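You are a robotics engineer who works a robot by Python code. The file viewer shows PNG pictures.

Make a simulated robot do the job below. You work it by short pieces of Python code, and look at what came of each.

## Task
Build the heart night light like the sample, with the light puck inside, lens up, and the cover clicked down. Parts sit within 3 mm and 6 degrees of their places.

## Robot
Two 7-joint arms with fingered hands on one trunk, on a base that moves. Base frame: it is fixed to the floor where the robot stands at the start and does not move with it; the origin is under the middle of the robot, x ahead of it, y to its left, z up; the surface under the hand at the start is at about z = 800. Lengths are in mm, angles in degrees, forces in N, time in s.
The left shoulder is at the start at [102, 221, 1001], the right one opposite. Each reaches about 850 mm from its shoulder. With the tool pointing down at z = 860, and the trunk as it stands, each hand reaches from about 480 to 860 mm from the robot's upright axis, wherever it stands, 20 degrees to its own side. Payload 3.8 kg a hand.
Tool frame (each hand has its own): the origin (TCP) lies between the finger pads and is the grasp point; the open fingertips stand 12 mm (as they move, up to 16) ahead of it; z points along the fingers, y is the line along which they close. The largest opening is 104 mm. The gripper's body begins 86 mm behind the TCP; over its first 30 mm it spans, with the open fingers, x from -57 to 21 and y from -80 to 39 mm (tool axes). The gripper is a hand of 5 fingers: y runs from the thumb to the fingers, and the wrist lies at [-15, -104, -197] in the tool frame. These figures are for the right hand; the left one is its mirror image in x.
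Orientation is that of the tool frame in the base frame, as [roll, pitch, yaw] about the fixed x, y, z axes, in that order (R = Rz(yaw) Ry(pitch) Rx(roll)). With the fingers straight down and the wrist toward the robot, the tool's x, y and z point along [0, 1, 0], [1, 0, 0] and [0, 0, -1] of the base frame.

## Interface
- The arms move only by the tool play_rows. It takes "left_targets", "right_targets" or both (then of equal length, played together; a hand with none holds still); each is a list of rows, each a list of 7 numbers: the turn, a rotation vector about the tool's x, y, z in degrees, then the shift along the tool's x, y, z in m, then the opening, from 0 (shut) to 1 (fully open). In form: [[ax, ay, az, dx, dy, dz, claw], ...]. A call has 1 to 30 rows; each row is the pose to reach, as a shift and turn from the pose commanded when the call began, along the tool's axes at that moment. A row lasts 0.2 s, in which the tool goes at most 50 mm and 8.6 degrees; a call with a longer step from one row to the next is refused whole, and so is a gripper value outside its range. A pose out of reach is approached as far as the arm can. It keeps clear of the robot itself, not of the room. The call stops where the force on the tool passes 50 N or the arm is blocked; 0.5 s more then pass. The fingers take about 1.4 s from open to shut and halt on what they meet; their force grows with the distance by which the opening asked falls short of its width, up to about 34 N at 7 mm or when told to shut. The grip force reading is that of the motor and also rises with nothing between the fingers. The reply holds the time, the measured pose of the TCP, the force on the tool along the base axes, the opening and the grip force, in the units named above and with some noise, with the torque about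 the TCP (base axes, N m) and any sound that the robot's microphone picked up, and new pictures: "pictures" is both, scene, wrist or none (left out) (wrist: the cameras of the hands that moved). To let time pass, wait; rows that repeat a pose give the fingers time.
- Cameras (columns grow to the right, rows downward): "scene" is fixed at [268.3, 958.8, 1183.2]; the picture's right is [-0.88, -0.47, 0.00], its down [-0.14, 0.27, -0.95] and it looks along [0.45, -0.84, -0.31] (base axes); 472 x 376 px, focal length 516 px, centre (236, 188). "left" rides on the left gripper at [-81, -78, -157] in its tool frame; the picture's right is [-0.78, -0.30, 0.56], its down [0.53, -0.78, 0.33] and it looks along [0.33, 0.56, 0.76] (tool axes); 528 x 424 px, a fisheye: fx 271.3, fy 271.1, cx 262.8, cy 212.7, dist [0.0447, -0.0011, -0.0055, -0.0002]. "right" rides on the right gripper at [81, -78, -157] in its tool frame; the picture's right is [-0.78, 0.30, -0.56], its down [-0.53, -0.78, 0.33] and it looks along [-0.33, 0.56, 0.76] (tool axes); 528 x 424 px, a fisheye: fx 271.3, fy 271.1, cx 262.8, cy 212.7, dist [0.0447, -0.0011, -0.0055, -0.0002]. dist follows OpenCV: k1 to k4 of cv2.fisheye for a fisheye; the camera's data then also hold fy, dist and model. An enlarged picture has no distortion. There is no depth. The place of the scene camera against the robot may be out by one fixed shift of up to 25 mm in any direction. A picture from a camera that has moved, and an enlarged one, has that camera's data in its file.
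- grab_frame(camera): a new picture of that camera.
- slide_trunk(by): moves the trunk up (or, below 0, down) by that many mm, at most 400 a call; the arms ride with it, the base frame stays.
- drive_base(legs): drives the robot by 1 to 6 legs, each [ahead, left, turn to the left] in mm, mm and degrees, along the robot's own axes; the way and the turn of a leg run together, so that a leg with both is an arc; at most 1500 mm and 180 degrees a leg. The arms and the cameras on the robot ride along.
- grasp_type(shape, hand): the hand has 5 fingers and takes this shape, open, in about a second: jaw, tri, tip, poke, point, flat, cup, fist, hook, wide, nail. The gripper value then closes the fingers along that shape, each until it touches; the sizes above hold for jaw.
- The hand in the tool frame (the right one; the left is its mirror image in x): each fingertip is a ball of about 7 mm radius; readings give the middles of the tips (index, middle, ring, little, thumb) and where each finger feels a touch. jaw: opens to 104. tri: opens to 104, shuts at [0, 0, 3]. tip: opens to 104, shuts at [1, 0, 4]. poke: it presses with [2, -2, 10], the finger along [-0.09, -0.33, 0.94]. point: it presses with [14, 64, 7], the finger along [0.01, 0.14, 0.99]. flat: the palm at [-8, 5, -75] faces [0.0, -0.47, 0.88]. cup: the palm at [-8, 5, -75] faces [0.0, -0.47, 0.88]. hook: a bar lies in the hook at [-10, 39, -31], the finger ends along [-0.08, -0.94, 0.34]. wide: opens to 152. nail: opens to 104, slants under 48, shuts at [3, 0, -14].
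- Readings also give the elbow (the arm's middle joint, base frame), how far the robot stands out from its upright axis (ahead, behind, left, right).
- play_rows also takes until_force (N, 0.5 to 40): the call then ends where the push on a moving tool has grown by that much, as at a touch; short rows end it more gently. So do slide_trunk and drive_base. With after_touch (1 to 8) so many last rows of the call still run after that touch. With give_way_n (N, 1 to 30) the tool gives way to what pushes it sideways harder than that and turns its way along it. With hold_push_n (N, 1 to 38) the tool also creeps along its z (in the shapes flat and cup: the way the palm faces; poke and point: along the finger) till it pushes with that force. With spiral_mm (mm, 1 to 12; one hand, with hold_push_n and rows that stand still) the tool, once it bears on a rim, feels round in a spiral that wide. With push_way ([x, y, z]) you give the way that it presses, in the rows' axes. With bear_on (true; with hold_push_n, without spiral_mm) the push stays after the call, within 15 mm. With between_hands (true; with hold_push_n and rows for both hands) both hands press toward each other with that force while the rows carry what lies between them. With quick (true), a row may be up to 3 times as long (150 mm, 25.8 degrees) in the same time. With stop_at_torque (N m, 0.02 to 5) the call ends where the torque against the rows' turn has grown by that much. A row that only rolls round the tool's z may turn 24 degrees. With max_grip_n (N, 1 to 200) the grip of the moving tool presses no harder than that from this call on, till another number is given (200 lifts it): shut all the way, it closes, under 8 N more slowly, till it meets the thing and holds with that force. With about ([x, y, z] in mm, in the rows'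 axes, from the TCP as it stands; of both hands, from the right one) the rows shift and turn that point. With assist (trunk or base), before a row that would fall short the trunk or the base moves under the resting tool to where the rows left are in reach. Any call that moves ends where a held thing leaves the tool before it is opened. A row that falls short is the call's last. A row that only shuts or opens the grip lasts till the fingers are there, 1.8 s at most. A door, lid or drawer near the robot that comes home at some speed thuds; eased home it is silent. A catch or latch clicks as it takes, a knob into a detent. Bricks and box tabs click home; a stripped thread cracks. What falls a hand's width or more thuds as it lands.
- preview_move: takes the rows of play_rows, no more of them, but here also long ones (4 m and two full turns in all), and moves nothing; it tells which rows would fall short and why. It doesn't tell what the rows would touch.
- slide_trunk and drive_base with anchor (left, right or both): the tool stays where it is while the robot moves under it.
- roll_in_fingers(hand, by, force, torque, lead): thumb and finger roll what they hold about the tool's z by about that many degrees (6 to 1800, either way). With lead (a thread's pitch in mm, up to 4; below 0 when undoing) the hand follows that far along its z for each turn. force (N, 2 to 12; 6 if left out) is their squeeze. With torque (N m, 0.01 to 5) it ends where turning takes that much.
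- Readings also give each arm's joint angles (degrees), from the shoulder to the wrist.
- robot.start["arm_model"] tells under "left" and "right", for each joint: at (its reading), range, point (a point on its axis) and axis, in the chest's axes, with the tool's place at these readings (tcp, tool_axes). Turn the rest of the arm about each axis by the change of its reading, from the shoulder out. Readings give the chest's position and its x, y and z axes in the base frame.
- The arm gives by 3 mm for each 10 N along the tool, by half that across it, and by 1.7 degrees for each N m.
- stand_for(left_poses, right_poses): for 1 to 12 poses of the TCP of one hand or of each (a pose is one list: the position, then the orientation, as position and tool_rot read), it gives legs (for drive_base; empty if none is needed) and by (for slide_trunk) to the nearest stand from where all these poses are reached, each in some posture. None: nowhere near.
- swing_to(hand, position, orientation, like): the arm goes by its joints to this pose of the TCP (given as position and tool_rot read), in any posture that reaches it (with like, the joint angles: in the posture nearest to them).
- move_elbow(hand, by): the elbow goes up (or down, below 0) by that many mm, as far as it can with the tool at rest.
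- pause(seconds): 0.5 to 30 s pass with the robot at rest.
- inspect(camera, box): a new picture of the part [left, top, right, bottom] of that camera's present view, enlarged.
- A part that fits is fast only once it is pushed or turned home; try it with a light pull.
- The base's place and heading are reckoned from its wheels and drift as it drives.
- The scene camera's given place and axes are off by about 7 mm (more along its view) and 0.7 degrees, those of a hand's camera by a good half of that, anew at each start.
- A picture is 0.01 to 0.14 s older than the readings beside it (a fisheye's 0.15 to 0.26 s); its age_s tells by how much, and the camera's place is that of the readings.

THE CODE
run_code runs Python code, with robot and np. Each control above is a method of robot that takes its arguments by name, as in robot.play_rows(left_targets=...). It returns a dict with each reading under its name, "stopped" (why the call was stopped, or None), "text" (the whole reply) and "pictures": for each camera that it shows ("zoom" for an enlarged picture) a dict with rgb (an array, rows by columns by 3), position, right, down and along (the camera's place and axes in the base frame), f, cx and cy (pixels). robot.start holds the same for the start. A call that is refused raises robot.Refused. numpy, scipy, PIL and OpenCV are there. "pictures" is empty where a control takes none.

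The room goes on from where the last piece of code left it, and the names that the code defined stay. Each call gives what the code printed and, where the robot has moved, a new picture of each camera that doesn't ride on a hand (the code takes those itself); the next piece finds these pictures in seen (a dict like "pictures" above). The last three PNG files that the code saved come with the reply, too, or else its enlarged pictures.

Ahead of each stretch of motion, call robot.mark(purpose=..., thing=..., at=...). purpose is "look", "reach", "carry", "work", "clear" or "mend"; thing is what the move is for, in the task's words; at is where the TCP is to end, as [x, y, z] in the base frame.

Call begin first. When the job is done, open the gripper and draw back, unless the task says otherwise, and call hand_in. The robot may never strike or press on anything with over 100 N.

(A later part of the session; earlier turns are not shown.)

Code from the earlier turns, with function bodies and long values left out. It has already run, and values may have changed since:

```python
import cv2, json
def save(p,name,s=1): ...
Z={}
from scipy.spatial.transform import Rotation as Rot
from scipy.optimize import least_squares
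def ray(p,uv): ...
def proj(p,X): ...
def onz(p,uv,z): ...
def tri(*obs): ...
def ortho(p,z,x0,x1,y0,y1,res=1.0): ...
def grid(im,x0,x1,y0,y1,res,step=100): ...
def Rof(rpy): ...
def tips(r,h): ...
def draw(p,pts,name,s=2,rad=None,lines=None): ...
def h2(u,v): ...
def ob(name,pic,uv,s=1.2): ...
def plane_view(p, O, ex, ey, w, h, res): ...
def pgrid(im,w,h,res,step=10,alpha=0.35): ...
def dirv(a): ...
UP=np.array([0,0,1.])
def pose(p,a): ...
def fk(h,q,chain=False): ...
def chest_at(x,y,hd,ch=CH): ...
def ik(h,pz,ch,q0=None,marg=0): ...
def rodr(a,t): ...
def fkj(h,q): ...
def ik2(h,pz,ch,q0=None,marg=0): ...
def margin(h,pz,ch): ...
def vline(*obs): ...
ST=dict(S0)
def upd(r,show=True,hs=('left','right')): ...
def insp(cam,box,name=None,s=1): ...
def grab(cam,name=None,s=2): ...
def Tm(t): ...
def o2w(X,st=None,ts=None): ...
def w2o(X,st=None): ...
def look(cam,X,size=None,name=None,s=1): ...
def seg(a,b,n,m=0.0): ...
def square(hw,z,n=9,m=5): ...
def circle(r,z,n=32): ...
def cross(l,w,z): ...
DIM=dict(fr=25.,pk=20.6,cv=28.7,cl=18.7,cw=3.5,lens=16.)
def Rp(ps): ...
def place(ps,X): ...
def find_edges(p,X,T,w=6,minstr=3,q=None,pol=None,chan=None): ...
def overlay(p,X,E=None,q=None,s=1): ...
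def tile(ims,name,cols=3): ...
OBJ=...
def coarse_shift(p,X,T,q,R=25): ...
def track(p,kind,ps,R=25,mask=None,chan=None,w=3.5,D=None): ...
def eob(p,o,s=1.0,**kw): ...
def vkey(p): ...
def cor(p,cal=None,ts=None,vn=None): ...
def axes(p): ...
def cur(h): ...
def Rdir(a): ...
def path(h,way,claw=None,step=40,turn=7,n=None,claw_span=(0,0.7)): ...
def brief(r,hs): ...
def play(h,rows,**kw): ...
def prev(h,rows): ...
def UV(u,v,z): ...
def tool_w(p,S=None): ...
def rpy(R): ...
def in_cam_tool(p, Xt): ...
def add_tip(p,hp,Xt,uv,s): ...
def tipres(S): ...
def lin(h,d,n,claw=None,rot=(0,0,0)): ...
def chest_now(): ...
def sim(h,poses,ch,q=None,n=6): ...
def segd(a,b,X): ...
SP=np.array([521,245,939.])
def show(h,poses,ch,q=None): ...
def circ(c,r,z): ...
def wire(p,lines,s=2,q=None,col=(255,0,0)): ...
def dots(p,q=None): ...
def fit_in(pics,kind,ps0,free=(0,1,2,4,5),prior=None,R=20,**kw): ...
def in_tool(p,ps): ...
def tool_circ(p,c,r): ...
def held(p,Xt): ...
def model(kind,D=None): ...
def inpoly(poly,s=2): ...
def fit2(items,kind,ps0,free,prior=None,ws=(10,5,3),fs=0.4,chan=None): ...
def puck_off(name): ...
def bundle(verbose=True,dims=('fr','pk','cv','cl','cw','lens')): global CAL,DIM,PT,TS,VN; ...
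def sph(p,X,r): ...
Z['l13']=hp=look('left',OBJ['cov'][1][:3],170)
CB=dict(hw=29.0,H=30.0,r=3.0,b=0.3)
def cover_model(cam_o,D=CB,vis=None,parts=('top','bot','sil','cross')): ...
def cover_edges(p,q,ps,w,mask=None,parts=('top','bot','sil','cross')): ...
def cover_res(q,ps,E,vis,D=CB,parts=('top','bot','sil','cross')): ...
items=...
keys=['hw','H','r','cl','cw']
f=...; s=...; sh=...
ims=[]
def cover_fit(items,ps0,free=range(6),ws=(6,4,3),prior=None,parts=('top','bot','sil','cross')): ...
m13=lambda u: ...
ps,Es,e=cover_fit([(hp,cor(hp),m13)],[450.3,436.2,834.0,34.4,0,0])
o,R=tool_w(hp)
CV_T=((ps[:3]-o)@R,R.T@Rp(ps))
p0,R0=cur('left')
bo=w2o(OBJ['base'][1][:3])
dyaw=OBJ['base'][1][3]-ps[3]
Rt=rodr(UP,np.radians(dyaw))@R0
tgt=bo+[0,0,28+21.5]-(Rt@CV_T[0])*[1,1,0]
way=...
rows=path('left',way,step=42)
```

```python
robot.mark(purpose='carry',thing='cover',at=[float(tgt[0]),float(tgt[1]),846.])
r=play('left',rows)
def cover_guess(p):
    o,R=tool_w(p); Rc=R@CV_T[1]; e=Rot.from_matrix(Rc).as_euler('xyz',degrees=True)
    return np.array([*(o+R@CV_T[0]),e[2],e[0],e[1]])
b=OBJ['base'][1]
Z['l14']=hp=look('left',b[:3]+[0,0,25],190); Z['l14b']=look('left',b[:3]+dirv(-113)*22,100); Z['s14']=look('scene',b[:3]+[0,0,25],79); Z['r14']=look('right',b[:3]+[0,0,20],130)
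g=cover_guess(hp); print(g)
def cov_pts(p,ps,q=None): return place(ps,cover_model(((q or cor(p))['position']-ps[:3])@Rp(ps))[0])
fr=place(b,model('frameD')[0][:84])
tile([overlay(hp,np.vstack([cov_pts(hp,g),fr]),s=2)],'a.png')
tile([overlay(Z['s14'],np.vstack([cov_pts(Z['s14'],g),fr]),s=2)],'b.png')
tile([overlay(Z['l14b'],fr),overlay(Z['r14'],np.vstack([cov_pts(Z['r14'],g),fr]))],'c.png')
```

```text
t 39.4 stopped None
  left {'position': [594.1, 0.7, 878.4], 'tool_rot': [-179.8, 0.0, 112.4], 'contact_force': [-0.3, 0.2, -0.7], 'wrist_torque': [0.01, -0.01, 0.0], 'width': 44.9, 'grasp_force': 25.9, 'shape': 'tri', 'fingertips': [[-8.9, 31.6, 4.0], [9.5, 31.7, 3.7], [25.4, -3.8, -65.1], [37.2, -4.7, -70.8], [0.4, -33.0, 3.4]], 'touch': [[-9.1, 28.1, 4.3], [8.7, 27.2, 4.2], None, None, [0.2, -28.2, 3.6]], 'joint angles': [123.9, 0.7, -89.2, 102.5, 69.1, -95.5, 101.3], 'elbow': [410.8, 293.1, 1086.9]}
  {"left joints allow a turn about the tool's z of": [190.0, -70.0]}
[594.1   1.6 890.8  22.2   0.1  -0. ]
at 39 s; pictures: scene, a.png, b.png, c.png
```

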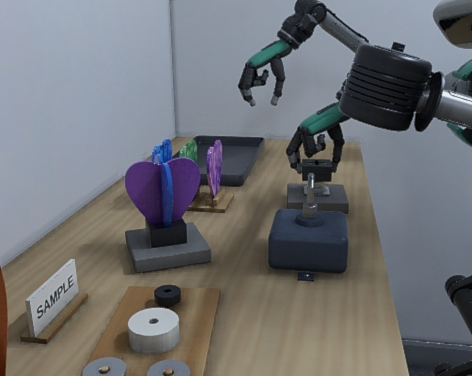

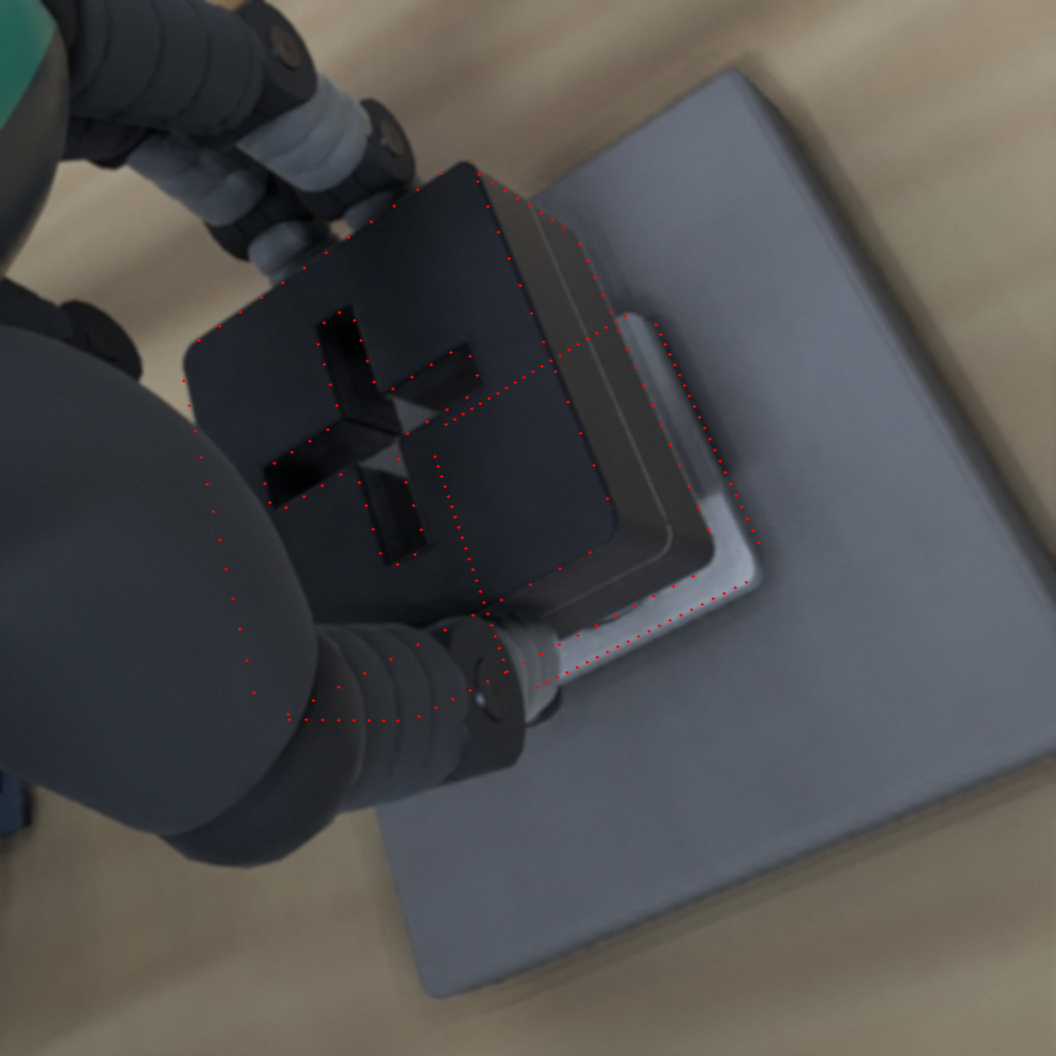

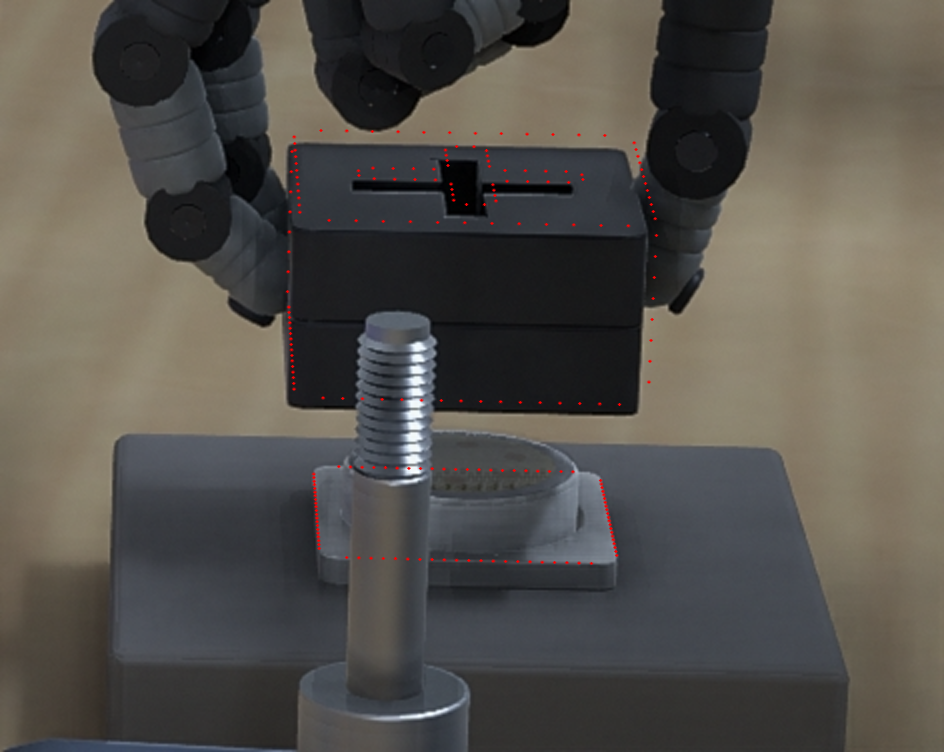

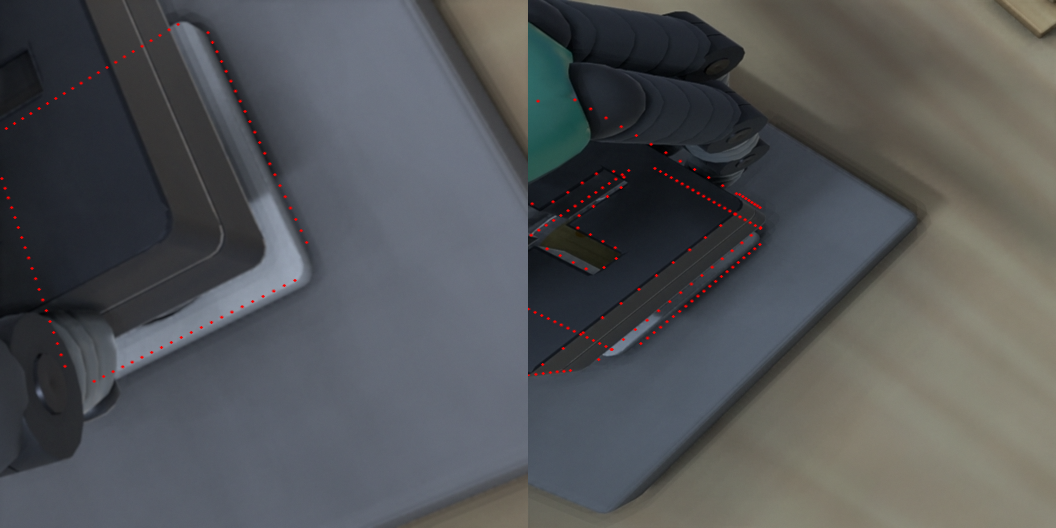

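```python
def shifted(q,t):
    q2=dict(q); q2['position']=q['position']+t[:3]
    if len(t)>3:
        A=Rot.from_rotvec(np.radians(t[3:])).as_matrix()@axes(q); q2['right'],q2['down'],q2['along']=A.T
    return q2
FX,FT=model('frameD'); FX,FT=FX[:84],FT[:84]
def static_edges(p,q,Xw,Tw,w,mask=None,chan=None):
    idx=np.arange(len(Xw)) if mask is None else np.nonzero(mask(proj(q,Xw)))[0]
    E=find_edges(p,Xw[idx],Tw[idx],w=w,q=q,minstr=1.5,chan=chan)
    if len(E[0])==0: return None
    return (Xw[idx[E[0]]],E[1],E[2])
def joint_cover(views,ps0,t0=None,ws=(9,5,3,3)):
    """views: dict key -> list of (picture, cover mask or False, [(X,T,mask)])"""
    ps=np.array(ps0,float); ks=list(views); t=t0 or {k:np.zeros(6) for k in ks}
    for w in ws:
        M=[]
        for k in ks:
            for p,cm,st in views[k]:
                q=shifted(cor(p),t[k])
                M.append((k,p,None if cm is False else cover_edges(p,q,ps,w,cm),[e for e in [static_edges(p,q,X,T,min(w,6),m) for X,T,m in st] if e is not None]))
        def f(x,det=False):
            a=x[:6]; tt={k:x[6+6*i:12+6*i] for i,k in enumerate(ks)}; r=[];D=[]
            for k,p,CE,SE in M:
                q=shifted(cor(p),tt[k])
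                if CE is not None:
                    E,co,tag=CE; wt=np.array([{'topn':0.35,'cross':0.4}.get(t_,1) for t_ in tag[E[0]]])
                    r.append(cover_res(q,a,E,co,CB)*wt); D.append((k,'cover',len(wt),round(float(np.median(np.abs(r[-1]))),2)))
                for X,uv,n in SE:
                    r.append(((proj(q,X)-uv)*n).sum(1)); D.append((k,'static',len(X),round(float(np.median(np.abs(r[-1]))),2)))
            for k in ks: r.append(tt[k]/([0.3]*3+[0.005]*3 if k=='scene' else [2.]*3+[0.1]*3)*0.4)
            return D if det else np.concatenate(r)
        s=least_squares(f,np.concatenate([ps]+[t[k] for k in ks]),loss='cauchy',f_scale=0.4*w/3,x_scale='jac')
        ps=s.x[:6].copy(); t={k:s.x[6+6*i:12+6*i] for i,k in enumerate(ks)}
    sd=np.sqrt(np.diag(np.linalg.pinv(s.jac.T@s.jac)))[:6]*0.4
    ims=[]
    for k,p,CE,SE in M:
        q=shifted(cor(p),t[k]); X=[np.zeros((0,3))];uv=[np.zeros((0,2))]
        if CE is not None: X.append(cov_pts(p,ps,q)[CE[0][0]]); uv.append(CE[0][1])
        for e in SE: X.append(e[0]); uv.append(e[1])
        ims.append(overlay(p,np.vstack(X),(None,np.vstack(uv)),q=q))
    with np.printoptions(precision=2): print('pose',ps,'sd',sd,'\n',t,'\n',f(s.x,True))
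    return ps,t,ims
b=OBJ['base'][1]; FW=place(b,FX); FTW=FT@Rp(b).T
ml=lambda u:~inpoly([(0,300),(200,400),(310,600),(560,600),(570,760),(0,1056)])(u)&~inpoly([(260,320),(420,220),(420,150),(230,250)])(u)
views={'left':[(Z['l14'],ml,[(FW,FTW,inpoly([(625,290),(700,300),(800,600),(575,720),(570,660),(730,560)]))]),
               (Z['l14b'],inpoly([(130,0),(200,0),(290,270),(130,350),(100,300)],1),[(FW,FTW,inpoly([(172,5),(230,5),(340,290),(125,400),(125,355),(280,270)],1))])],
       'scene':[(Z['s14'],lambda u:~inpoly([(345,300),(450,300),(450,450),(345,450)])(u)&~inpoly([(260,220),(305,220),(305,330),(260,330)])(u)&~inpoly([(630,170),(680,170),(680,315),(630,315)])(u),[(FW,FTW,lambda u:((u[:,0]<170)|(u[:,0]>292)|((u[:,0]>220)&(u[:,1]>260))))])],
       'right':[(Z['r14'],inpoly([(0,330),(200,190),(240,215),(20,400)],1),[(FW,FTW,inpoly([(95,350),(232,235),(260,250),(110,370)],1))])]}
g2=g+[1.2,0,-1.8,0,0,0]
t0={'left':np.array([1.2,0.5,-1.5,0,0,0]),'scene':np.zeros(6),'right':np.zeros(6)}
ps,t,ims=joint_cover(views,g2,t0)
tile(ims,'a.png',2)
R=cur('left')[1]; bot=ps[:3]-Rp(ps)@UP*CB['H']
with np.printoptions(precision=2): print('frame - cover bottom (tool axes)',(b[:3]-bot)@R,'yaw',b[3]-ps[3],'tilt',ps[4:])
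```

```text
pose [595.09   1.76 888.66  22.37   0.74  -0.05] sd [0.08 0.07 0.09 0.1  0.08 0.1 ] 
 {'left': array([-2.16,  0.96, -3.72, -0.04, -1.19,  0.01]), 'scene': array([ 0.88, -2.66, -0.75,  0.  , -0.  ,  0.  ]), 'right': array([ 2.  ,  1.56, -0.25, -0.34, -0.02, -0.  ])} 
 [('left', 'cover', 93, 0.2), ('left', 'static', 37, 1.05), ('left', 'cover', 21, 0.3), ('left', 'static', 38, 0.26), ('scene', 'cover', 109, 0.19), ('scene', 'static', 56, 0.2), ('right', 'cover', 29, 0.11), ('right', 'static', 21, 0.4)]
frame - cover bottom (tool axes) [-1.27 -1.93 27.25] yaw -0.1456264879993867 tilt [ 0.74 -0.05]
at 39 s; pictures: a.png
```

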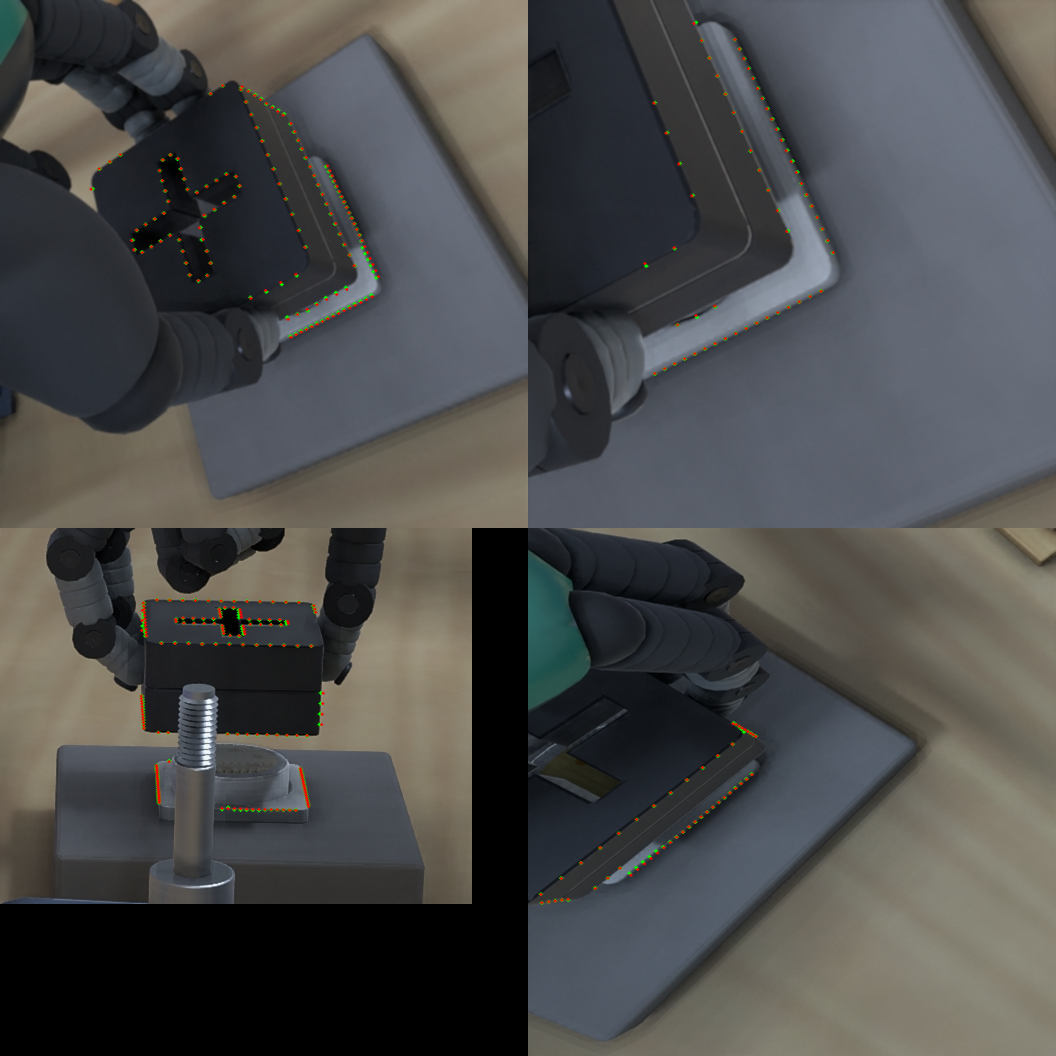

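```python
Z['l14c']=look('left',b[:3]+dirv(-113)*28,60)
im=np.asarray(Z['l14b']['rgb']).astype(float); im=np.clip((im-50)*2.6,0,255).astype(np.uint8)
im2=np.asarray(Z['l14c']['rgb']).astype(float); im2=np.clip((im2-50)*2.6,0,255).astype(np.uint8)
tile([cv2.resize(im[:420,60:400],None,fx=2.4,fy=2.4,interpolation=cv2.INTER_CUBIC),cv2.resize(im2,None,fx=1.8,fy=1.8,interpolation=cv2.INTER_CUBIC)],'a.png')
```

```text
at 39 s; pictures: a.png
```

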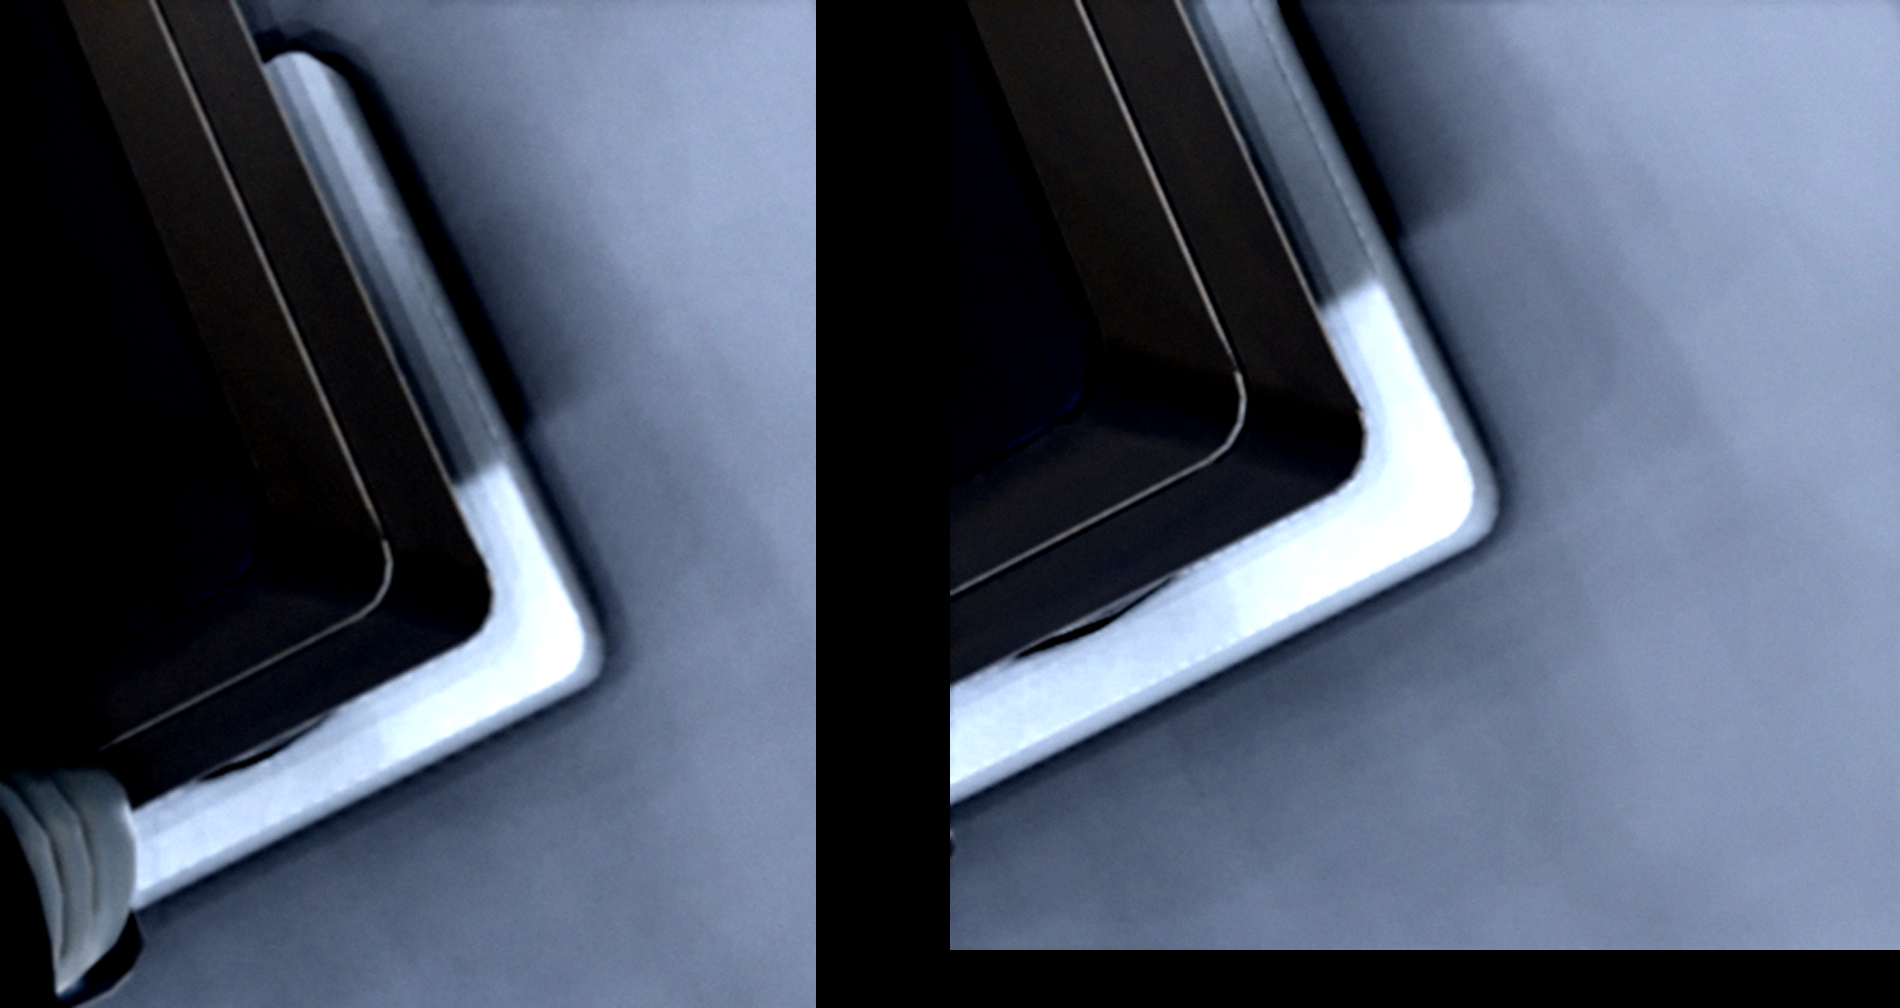

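```python
def rob(r,s): return np.sign(r)*s*np.sqrt(np.log1p((r/s)**2)+1e-12)
def joint_cover(views,ps0,t0=None,ws=(6,4,3,3),sw=3):
    ps=np.array(ps0,float); ks=list(views); t=t0 or {k:np.zeros(6) for k in ks}
    for w in ws:
        M=[]
        for k in ks:
            for p,cm,st in views[k]:
                q=shifted(cor(p),t[k])
                M.append((k,p,None if cm is False else cover_edges(p,q,ps,w,cm),[e for e in [static_edges(p,q,X,T,min(w,sw),m) for X,T,m in st] if e is not None]))
        def f(x,det=False):
            a=x[:6]; tt={k:x[6+6*i:12+6*i] for i,k in enumerate(ks)}; r=[];D=[]
            for k,p,CE,SE in M:
                q=shifted(cor(p),tt[k])
                if CE is not None:
                    E,co,tag=CE; wt=np.array([{'topn':0.35,'cross':0.4}.get(t_,1) for t_ in tag[E[0]]])
                    e=cover_res(q,a,E,co,CB)*wt; r.append(rob(e,0.5*w/3)*0.5); D.append((k,'cover',len(wt),round(float(np.median(np.abs(e))),2)))
                for X,uv,n in SE:
                    e=((proj(q,X)-uv)*n).sum(1); r.append(rob(e,0.5*w/3)*0.5); D.append((k,'static',len(X),round(float(np.median(np.abs(e))),2)))
            for k in ks: r.append(tt[k]/([0.3]*3+[0.002]*3 if k=='scene' else [2.]*3+[0.12]*3)*0.4)
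            return D if det else np.concatenate(r)
        s=least_squares(f,np.concatenate([ps]+[t[k] for k in ks]),x_scale='jac')
        ps=s.x[:6].copy(); t={k:s.x[6+6*i:12+6*i] for i,k in enumerate(ks)}
    sd=np.sqrt(np.diag(np.linalg.pinv(s.jac.T@s.jac)))[:6]*0.4
    ims=[]
    for k,p,CE,SE in M:
        q=shifted(cor(p),t[k]); X=[np.zeros((0,3))];uv=[np.zeros((0,2))]
        if CE is not None: X.append(cov_pts(p,ps,q)[CE[0][0]]); uv.append(CE[0][1])
        for e in SE: X.append(e[0]); uv.append(e[1])
        ims.append(overlay(p,np.vstack(X),(None,np.vstack(uv)),q=q))
    with np.printoptions(precision=2): print('pose',ps,'sd',sd,'\n',t,'\n',f(s.x,True))
    return ps,t,ims
FB=place(b,FX*[25/DIM['fr'],25/DIM['fr'],1]+[0,0,-4.8])
# start the left camera from the frame's foot corner
q=cor(Z['l14c']); 
def foot_res(t):
    q2=shifted(q,np.array([t[0],t[1],-1.8])); r=[]
    for uvd,ax,val in [((960,797),0,-25),((1470,548),0,-25),((1400,255),1,-25),((1485,455),1,-25)]:
        X=onz(q2,((uvd[0]-950+0.5)/1.8-0.5,(uvd[1]+0.5)/1.8-0.5),b[2]-4.8); r.append(((X-b[:3])@Rp(b))[ax]-val)
    return r
tt=least_squares(foot_res,[0,0]); print(tt.x,tt.fun)
near=lambda u:np.abs(np.arange(84)//21-1.5)<1
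views={'left':[(Z['l14'],ml,[]),
               (Z['l14b'],inpoly([(130,0),(200,0),(290,270),(130,350),(100,300)],1),[(FB,FTW,inpoly([(200,35),(230,25),(340,290),(125,400),(125,360),(285,270)],1))]),
               (Z['l14c'],False,[(FB,FTW,inpoly([(160,0),(230,0),(350,300),(0,490),(0,410),(270,280)],1))])],
       'scene':views['scene'],
       'right':[(Z['r14'],inpoly([(0,330),(200,190),(240,215),(20,400)],1),[(FB,FTW,inpoly([(95,350),(232,235),(260,250),(110,370)],1))])]}
t0={'left':np.array([*tt.x,-1.8,0,0,0]),'scene':np.zeros(6),'right':np.array([0.5,1,0,0,0,0])}
ps,t,ims=joint_cover(views,g+[*tt.x,-1.8,0,0,0],t0)
tile(ims,'a.png',3)
bot=ps[:3]-Rp(ps)@UP*CB['H']
with np.printoptions(precision=2): print('frame - cover bottom (tool axes)',(b[:3]-bot)@R,'yaw',b[3]-ps[3],'tilt',ps[4:])
```

```text
[ 1.1 -1.1] [ 0.1 -0.1 -0.2  0.2]
pose [595.72   0.4  888.37  22.09   0.63   0.06] sd [0.09 0.09 0.11 0.13 0.13 0.16] 
 {'left': array([ 1.11, -1.21, -2.27, -0.01, -0.07,  0.07]), 'scene': array([ 0.05, -0.1 ,  0.14, -0.  , -0.  ,  0.  ]), 'right': array([-0.37,  0.6 ,  1.01, -0.06, -0.03,  0.03])} 
 [('left', 'cover', 91, 0.3), ('left', 'cover', 24, 0.18), ('left', 'static', 38, 0.28), ('left', 'static', 32, 0.29), ('scene', 'cover', 109, 0.21), ('scene', 'static', 56, 0.31), ('right', 'cover', 18, 0.49), ('right', 'static', 21, 0.14)]
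frame - cover bottom (tool axes) [ 0.28 -1.94 26.96] yaw 0.1375908754766435 tilt [0.63 0.06]
at 39 s; pictures: a.png
```

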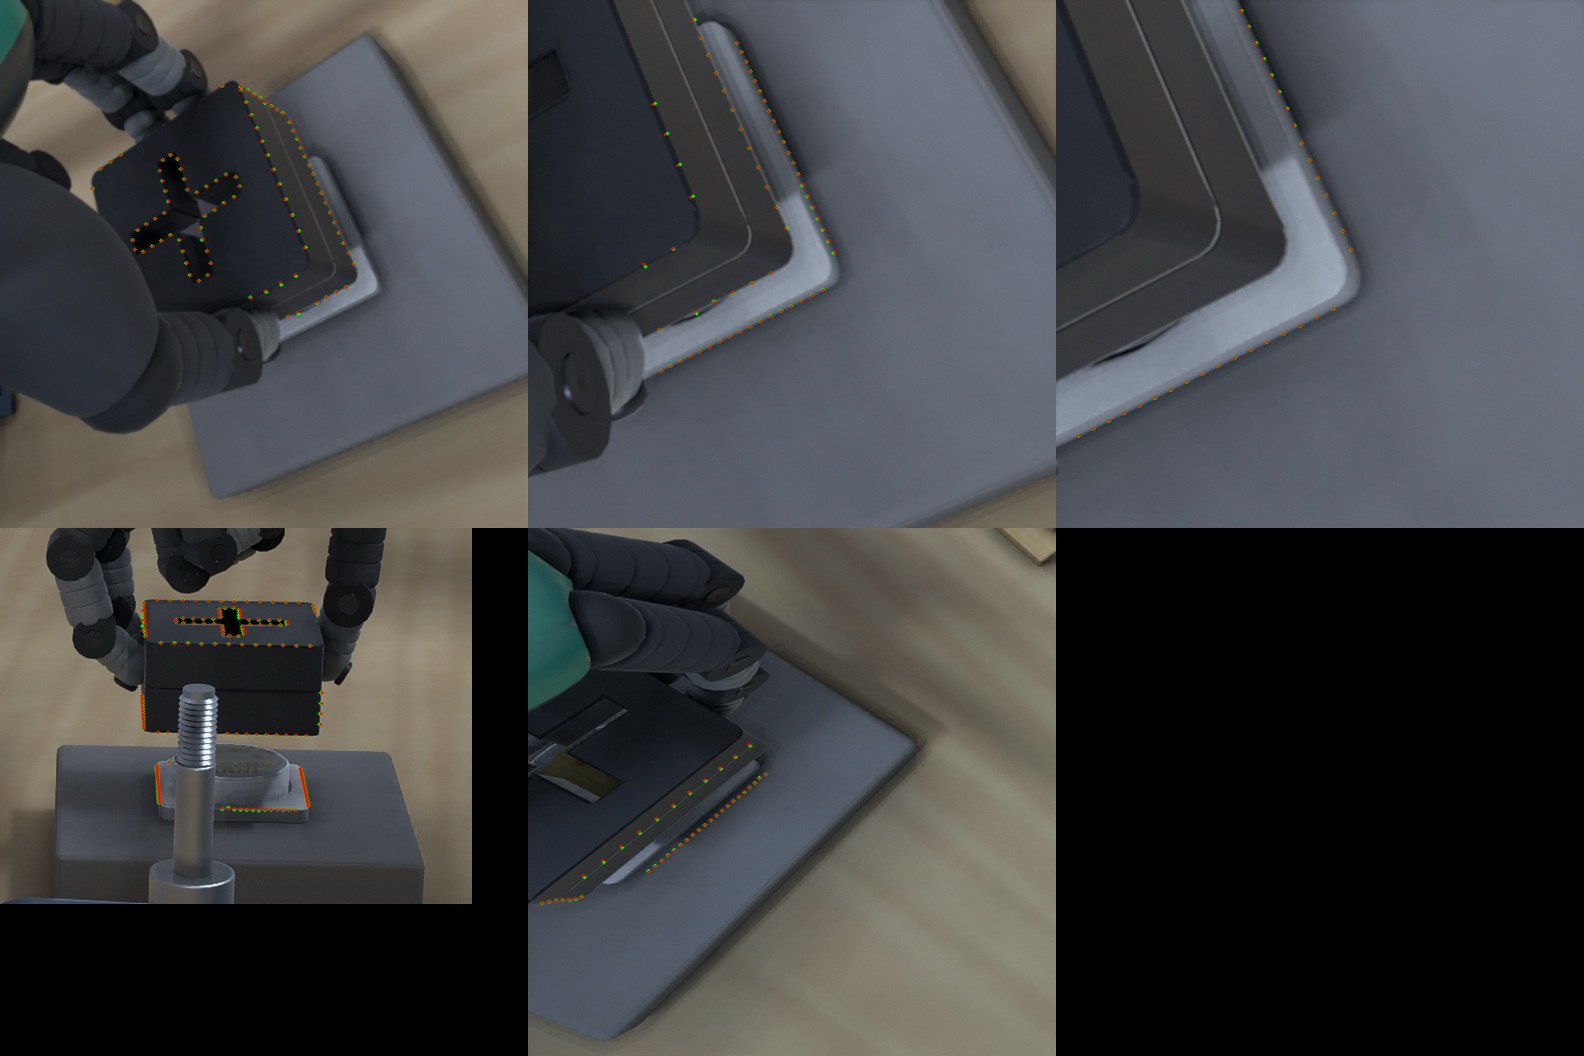

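```python
del views['right']; t.pop('right')
ps,t,ims=joint_cover(views,ps,t,ws=(3,3))
bot=ps[:3]-Rp(ps)@UP*CB['H']; OFF=(b[:3]-bot)@R
with np.printoptions(precision=2): print('frame - cover bottom (tool axes)',OFF,'yaw',b[3]-ps[3],'tilt',ps[4:])
# base's outer edges as the left camera sees them
Z['l14d']=p=look('left',b[:3]+dirv(-113)*25,230); q=shifted(cor(p),t['left']); zt=b[2]-4.8
def pl_edges(hw):
    m=seg((hw[0],-60,0),(hw[0],60,0),24,5)+seg((-hw[1],-60,0),(-hw[1],60,0),24,5)+seg((-60,hw[2],0),(60,hw[2],0),24,5)+seg((-60,-hw[3],0),(60,-hw[3],0),24,5)
    X=np.array([a for a,_ in m])+[0,0,-4.8]; T=np.array([a for _,a in m]); return place(b,X),T@Rp(b).T
X,T=pl_edges([60,60,60,60]); E=find_edges(p,X,T,w=7,q=q,minstr=2)
loc=np.array([(onz(q,u,zt)-b[:3])@Rp(b) for u in E[1]])
for k in range(4):
    s_=E[0]//24==k
    with np.printoptions(precision=1): print(k,loc[s_][:,0 if k<2 else 1])
tile([overlay(p,X,E,q=q,s=2)],'a.png')
```

```text
pose [595.69   0.46 888.38  22.09   0.57   0.06] sd [0.09 0.1  0.11 0.14 0.13 0.16] 
 {'left': array([ 1.05, -1.07, -2.18, -0.05, -0.08,  0.07]), 'scene': array([ 0.05, -0.1 ,  0.13, -0.  , -0.  ,  0.  ])} 
 [('left', 'cover', 91, 0.31), ('left', 'cover', 24, 0.15), ('left', 'static', 38, 0.25), ('left', 'static', 32, 0.3), ('scene', 'cover', 109, 0.21), ('scene', 'static', 56, 0.32)]
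frame - cover bottom (tool axes) [ 0.25 -1.94 26.97] yaw 0.13277119628977374 tilt [0.57 0.06]
0 [58.2 58.  58.1 58.  58.1 58.  58.2 58.6 59.  60.7 61.9 61.7 61.7]
1 [-60.3 -60.3 -60.3 -60.2 -60.3 -60.3 -60.3 -60.4 -60.3 -60.3 -60.3 -60.3 -60.4 -60.3 -60.4 -60.3 -60.2 -60.3 -60.3 -60.3 -60.2 -61.4 -61.1 -60.5]
2 [58.6 58.7 58.5 58.7 58.7 58.6 60.5 58.  57.5 58.3 62.9 61.6 61.1 61.7 62.6 63.4 64.6 64.3 64.1 58.4]
3 [-60.4 -60.4 -60.4 -60.4 -60.4 -60.3 -60.3 -60.3 -60.3 -60.5 -60.3 -60.4 -60.5 -60.3 -60.4 -60.3 -60.4 -60.5 -60.4 -60.4 -60.5 -60.3 -59.9 -59.2]
at 39 s; pictures: a.png
```

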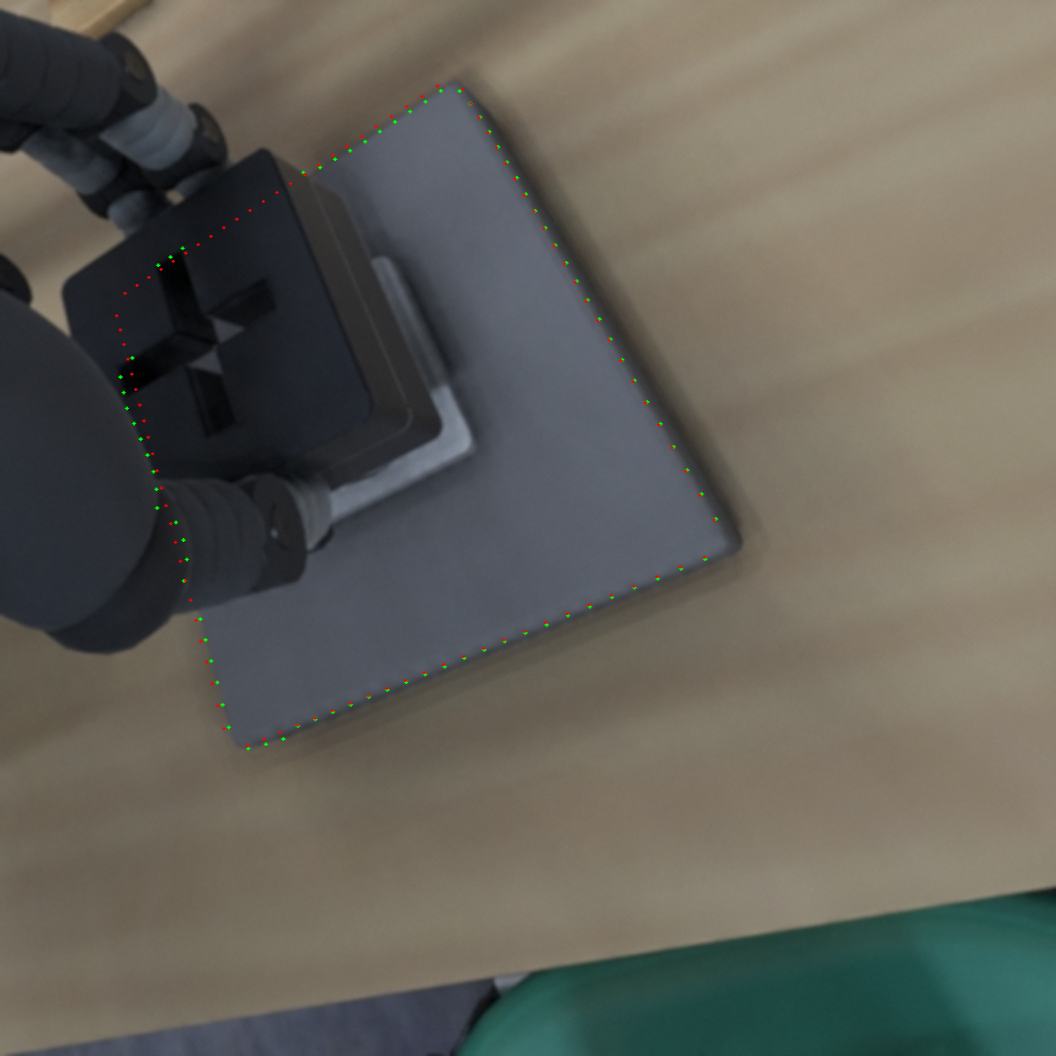

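```python
r=play('left',lin('left',[0.25,-1.94,25.0],4,rot=(0,0,-0.1)))
PX,PTn=pl_edges([58.1,60.3,58.6,60.4]); pvis=np.zeros(96,bool); pvis[0:5]=1; pvis[26:44]=1; pvis[48:52]=1; pvis[73:93]=1
def cover_check(name,dz):
    hp=look('left',b[:3]+[0,0,dz+20],190); pd=look('left',b[:3]+dirv(-113)*25,250); sc=look('scene',b[:3]+[0,0,10],60)
    Z[name]=(hp,pd,sc)
    g=cover_guess(hp); want=np.array([b[0],b[1],b[2]+dz+CB['H']]); t0={'left':np.array([*(want-g[:3]),0,0,0]),'scene':t['scene']*1}
    g[:3]=want
    # masks by the cover's own coordinates
    def mleft(u):
        q=shifted(cor(hp),t0['left']); X,T,tag=cover_model((q['position']-g[:3])@Rp(g))
        return (X[:,1]<-6)|((tag=='cross')&(X[:,0]>-19))|((X[:,0]>25)&(X[:,1]>19))
    def mscene(u):
        X,T,tag=cover_model((cor(sc)['position']-g[:3])@Rp(g))
        return ~((u[:,0]>152)&(u[:,0]<222)&(u[:,1]>uv0[1]-8))&~((tag=='sil')&(X[:,2]>-17))&~((tag[:]=='topn')&(np.abs(X[:,0])>28))&~((tag[:]=='topf')&(np.abs(X[:,0])>28))
    uv0=proj(cor(sc),SP)[0]
    views={'left':[(hp,mleft,[]),(pd,False,[(PX,PTn,lambda u:pvis)])],'scene':[(sc,mscene,[(FW,FTW,lambda u:(u[:,0]>225)&(np.arange(84)//21==0))])]}
    ps,t2,ims=joint_cover(views,g,t0,ws=(6,4,3,3),sw=4)
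    tile(ims,'a.png',3); save(sc,'b.png',2)
    bot=ps[:3]-Rp(ps)@UP*CB['H']; R=cur('left')[1]
    with np.printoptions(precision=2): print('frame - cover bottom (tool axes)',(b[:3]-bot)@R,'yaw',b[3]-ps[3],'tilt',ps[4:])
    return ps
ps=cover_check('c15',2)
```

```text
t 40.6 stopped None
  left {'position': [593.4, 0.3, 855.2], 'tool_rot': [-179.8, 0.0, 112.4], 'contact_force': [0.5, -0.8, -0.6], 'wrist_torque': [0.02, 0.02, -0.02], 'width': 44.9, 'grasp_force': 25.8, 'shape': 'tri', 'fingertips': [[-8.9, 31.6, 4.0], [9.5, 31.7, 3.7], [25.4, -3.8, -65.1], [37.2, -4.7, -70.8], [0.4, -33.0, 3.4]], 'touch': [[-9.4, 27.2, 3.9], [9.0, 27.6, 4.3], None, None, [0.3, -28.6, 2.2]], 'joint angles': [123.0, 0.5, -91.9, 103.7, 67.7, -93.8, 103.6], 'elbow': [409.1, 291.3, 1073.7]}
  {"left joints allow a turn about the tool's z of": [200.0, -70.0]}
pose [594.01  -0.33 864.41  22.13   0.39  -0.04] sd [0.16 0.14 0.09 0.18 0.11 0.16] 
 {'left': array([ 1.06, -0.29, -2.67, -0.01,  0.05,  0.06]), 'scene': array([ 0.3 , -0.02,  0.43, -0.  , -0.  ,  0.  ])} 
 [('left', 'cover', 92, 0.33), ('left', 'static', 47, 0.18), ('scene', 'cover', 76, 0.19), ('scene', 'static', 12, 0.29)]
frame - cover bottom (tool axes) [ 0.44 -0.21  2.99] yaw 0.08905973218181273 tilt [ 0.39 -0.04]
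at 41 s; pictures: scene, a.png, b.png
```

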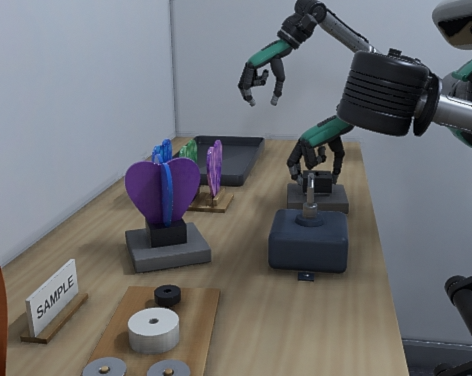

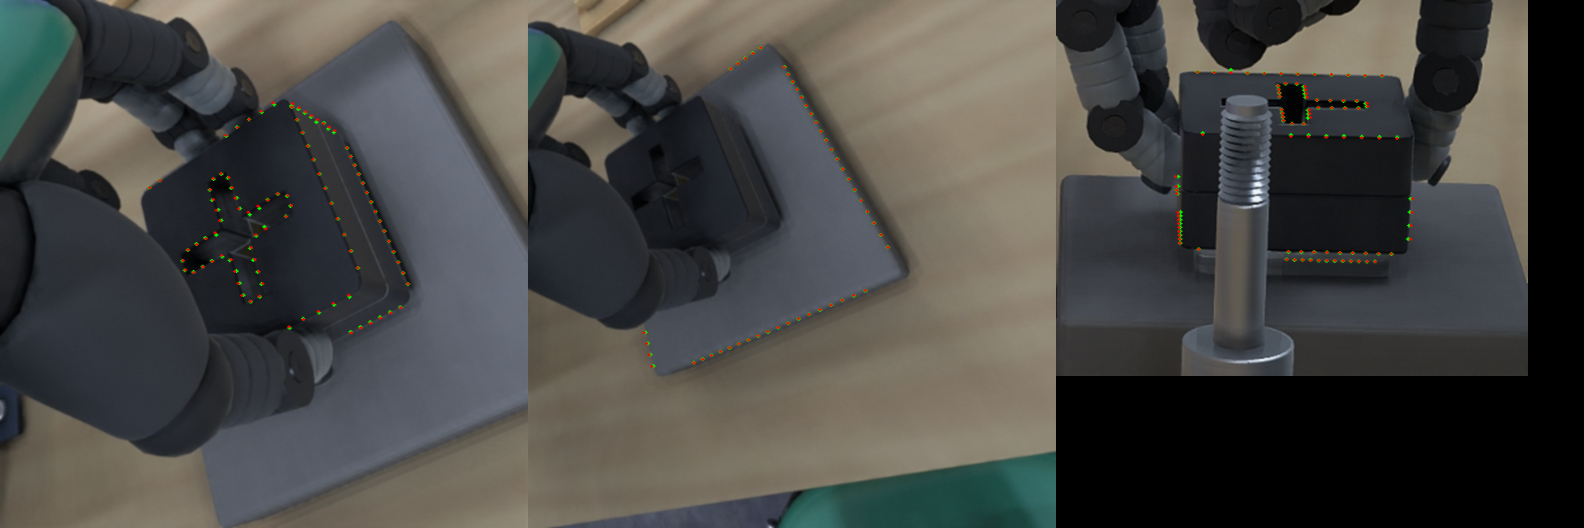

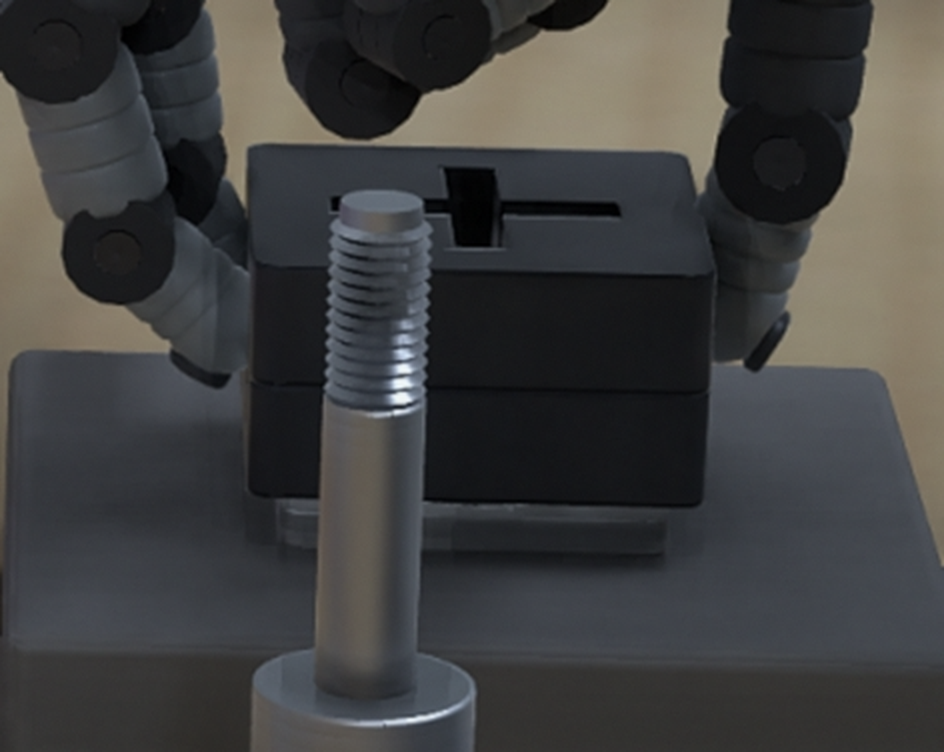

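```python
robot.mark(purpose='work',thing='cover',at=[593.4,0.3,847.])
z0=ST['left_position'][2]
rows=[[0,0,0,0.0004,-0.0002,z/1000,0.0] for z in (1.5,3,4.5,6,7.5,9,10.5,12)]
r=play('left',rows,until_force=8)
print('sunk',z0-r['left_position'][2]); print(r['text'][-300:])
sc=look('scene',b[:3]+[0,0,10],60,'b.png',2)
```

```text
t 42.9 stopped stopped in row 8 (left hand): the force on the tool changed by as much as was asked; the commanded pose now lies on the row's line, as far along as the tool got
  left {'position': [591.4, -0.7, 847.3], 'tool_rot': [-179.9, 0.1, 112.2], 'contact_force': [0.4, 0.0, 1.4], 'wrist_torque': [-0.02, 0.0, -0.06], 'width': 45.0, 'grasp_force': 25.9, 'shape': 'tri', 'fingertips': [[-8.6, 32.2, 3.5], [9.5, 31.7, 3.7], [25.4, -3.8, -65.1], [37.2, -4.7, -70.8], [0.4, -33.0, 3.4]], 'touch': [[-8.0, 28.1, 3.6], [8.7, 28.1, 3.8], None, None, [-0.3, -29.2, 3.3]], 'joint angles': [122.1, 0.4, -92.5, 103.8, 66.7, -93.4, 103.9], 'elbow': [412.3, 294.0, 1072.4]}
  {"left joints allow a turn about the tool's z of": [200.0, -70.0], 'heard': 'snap', 'stopped in row 8 (left hand)': "the force on the tool changed by as much as was asked; the commanded pose now lies on the row's line, as far along as the tool got"}
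sunk 7.900000000000091
est position: [182.4, -5.0, 1015.5]
chest axes: [[0.8813, 0.3467, -0.3212], [-0.3661, 0.9306, 0.0001], [0.2989, 0.1175, 0.947]]
heard: snap
stopped in row 8 (left hand): the force on the tool changed by as much as was asked; the commanded pose now lies on the row's line, as far along as the tool got
at 43 s; pictures: scene, b.png
```

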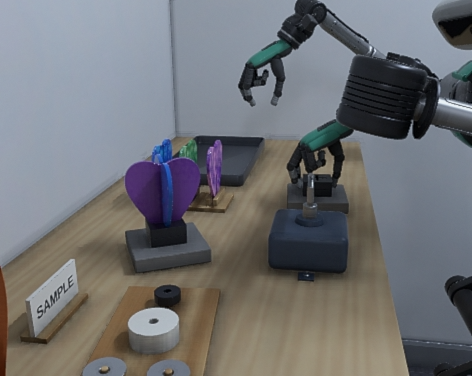

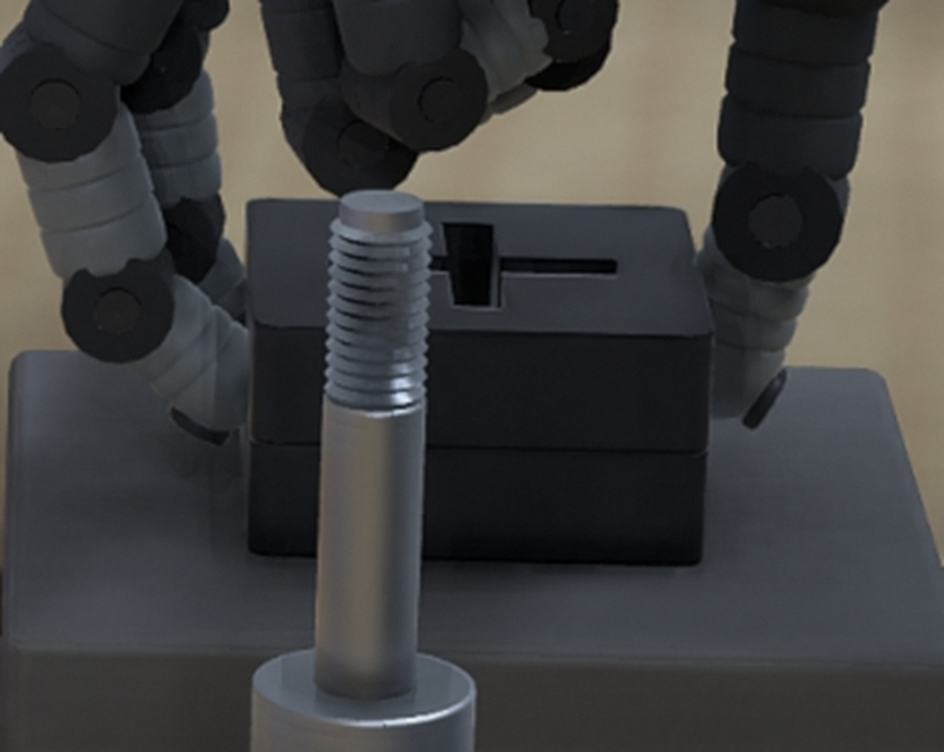

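```python
z0=ST['left_position'][2]
r=play('left',[[0,0,0,0,0,z/1000,0.0] for z in (2.5,4.5,4.5,4.5)])
print('sunk',z0-r['left_position'][2]); s_press=look('scene',b[:3]+[0,0,10],60)
r=play('left',[[0,0,0,0,0,z/1000,0.0] for z in (-3.5,-6.3,-6.3,-6.3)])
print('sunk',z0-r['left_position'][2]); s_pull=look('scene',b[:3]+[0,0,10],60)
tile([wire(s_press,[],2),wire(s_pull,[],2)],'a.png')
```

```text
t 43.8 stopped None
  left {'position': [591.4, -0.8, 846.9], 'tool_rot': [-179.8, 0.3, 112.3], 'contact_force': [1.7, 0.0, 8.6], 'mean force': [1.95, 0.75, 9.33], 'wrist_torque': [-0.03, 0.04, -0.12], 'width': 44.8, 'grasp_force': 26.1, 'shape': 'tri', 'fingertips': [[-8.6, 32.2, 3.5], [9.5, 31.7, 3.7], [25.4, -3.8, -65.1], [37.2, -4.7, -70.8], [0.4, -33.0, 3.4]], 'touch': [[-8.3, 27.1, 4.4], [8.8, 28.4, 3.4], None, None, [-0.1, -29.3, 3.2]], 'joint angles': [122.0, 0.4, -92.6, 103.9, 66.5, -93.4, 104.1], 'elbow': [413.1, 291.6, 1071.1]}
  {"left joints allow a turn about the tool's z of": [200.0, -70.0]}
sunk 0.39999999999997726
t 44.7 stopped None
  left {'position': [591.3, -0.6, 847.5], 'tool_rot': [-179.8, 0.0, 112.1], 'contact_force': [3.5, -1.1, -3.2], 'mean force': [3.52, -0.82, -2.34], 'wrist_torque': [-0.01, -0.01, -0.13], 'width': 44.8, 'grasp_force': 26.0, 'shape': 'tri', 'fingertips': [[-8.6, 32.2, 3.5], [9.5, 31.7, 3.7], [25.4, -3.8, -65.1], [37.2, -4.7, -70.8], [0.4, -33.0, 3.4]], 'touch': [[-7.9, 28.1, 4.5], [9.5, 28.0, 3.0], None, None, [0.2, -28.2, 2.6]], 'joint angles': [122.1, 0.5, -92.4, 104.0, 66.7, -93.6, 103.9], 'elbow': [413.2, 294.7, 1070.4]}
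  {"left joints allow a turn about the tool's z of": [200.0, -70.0]}
sunk -0.20000000000004547
at 45 s; pictures: scene, a.png
```

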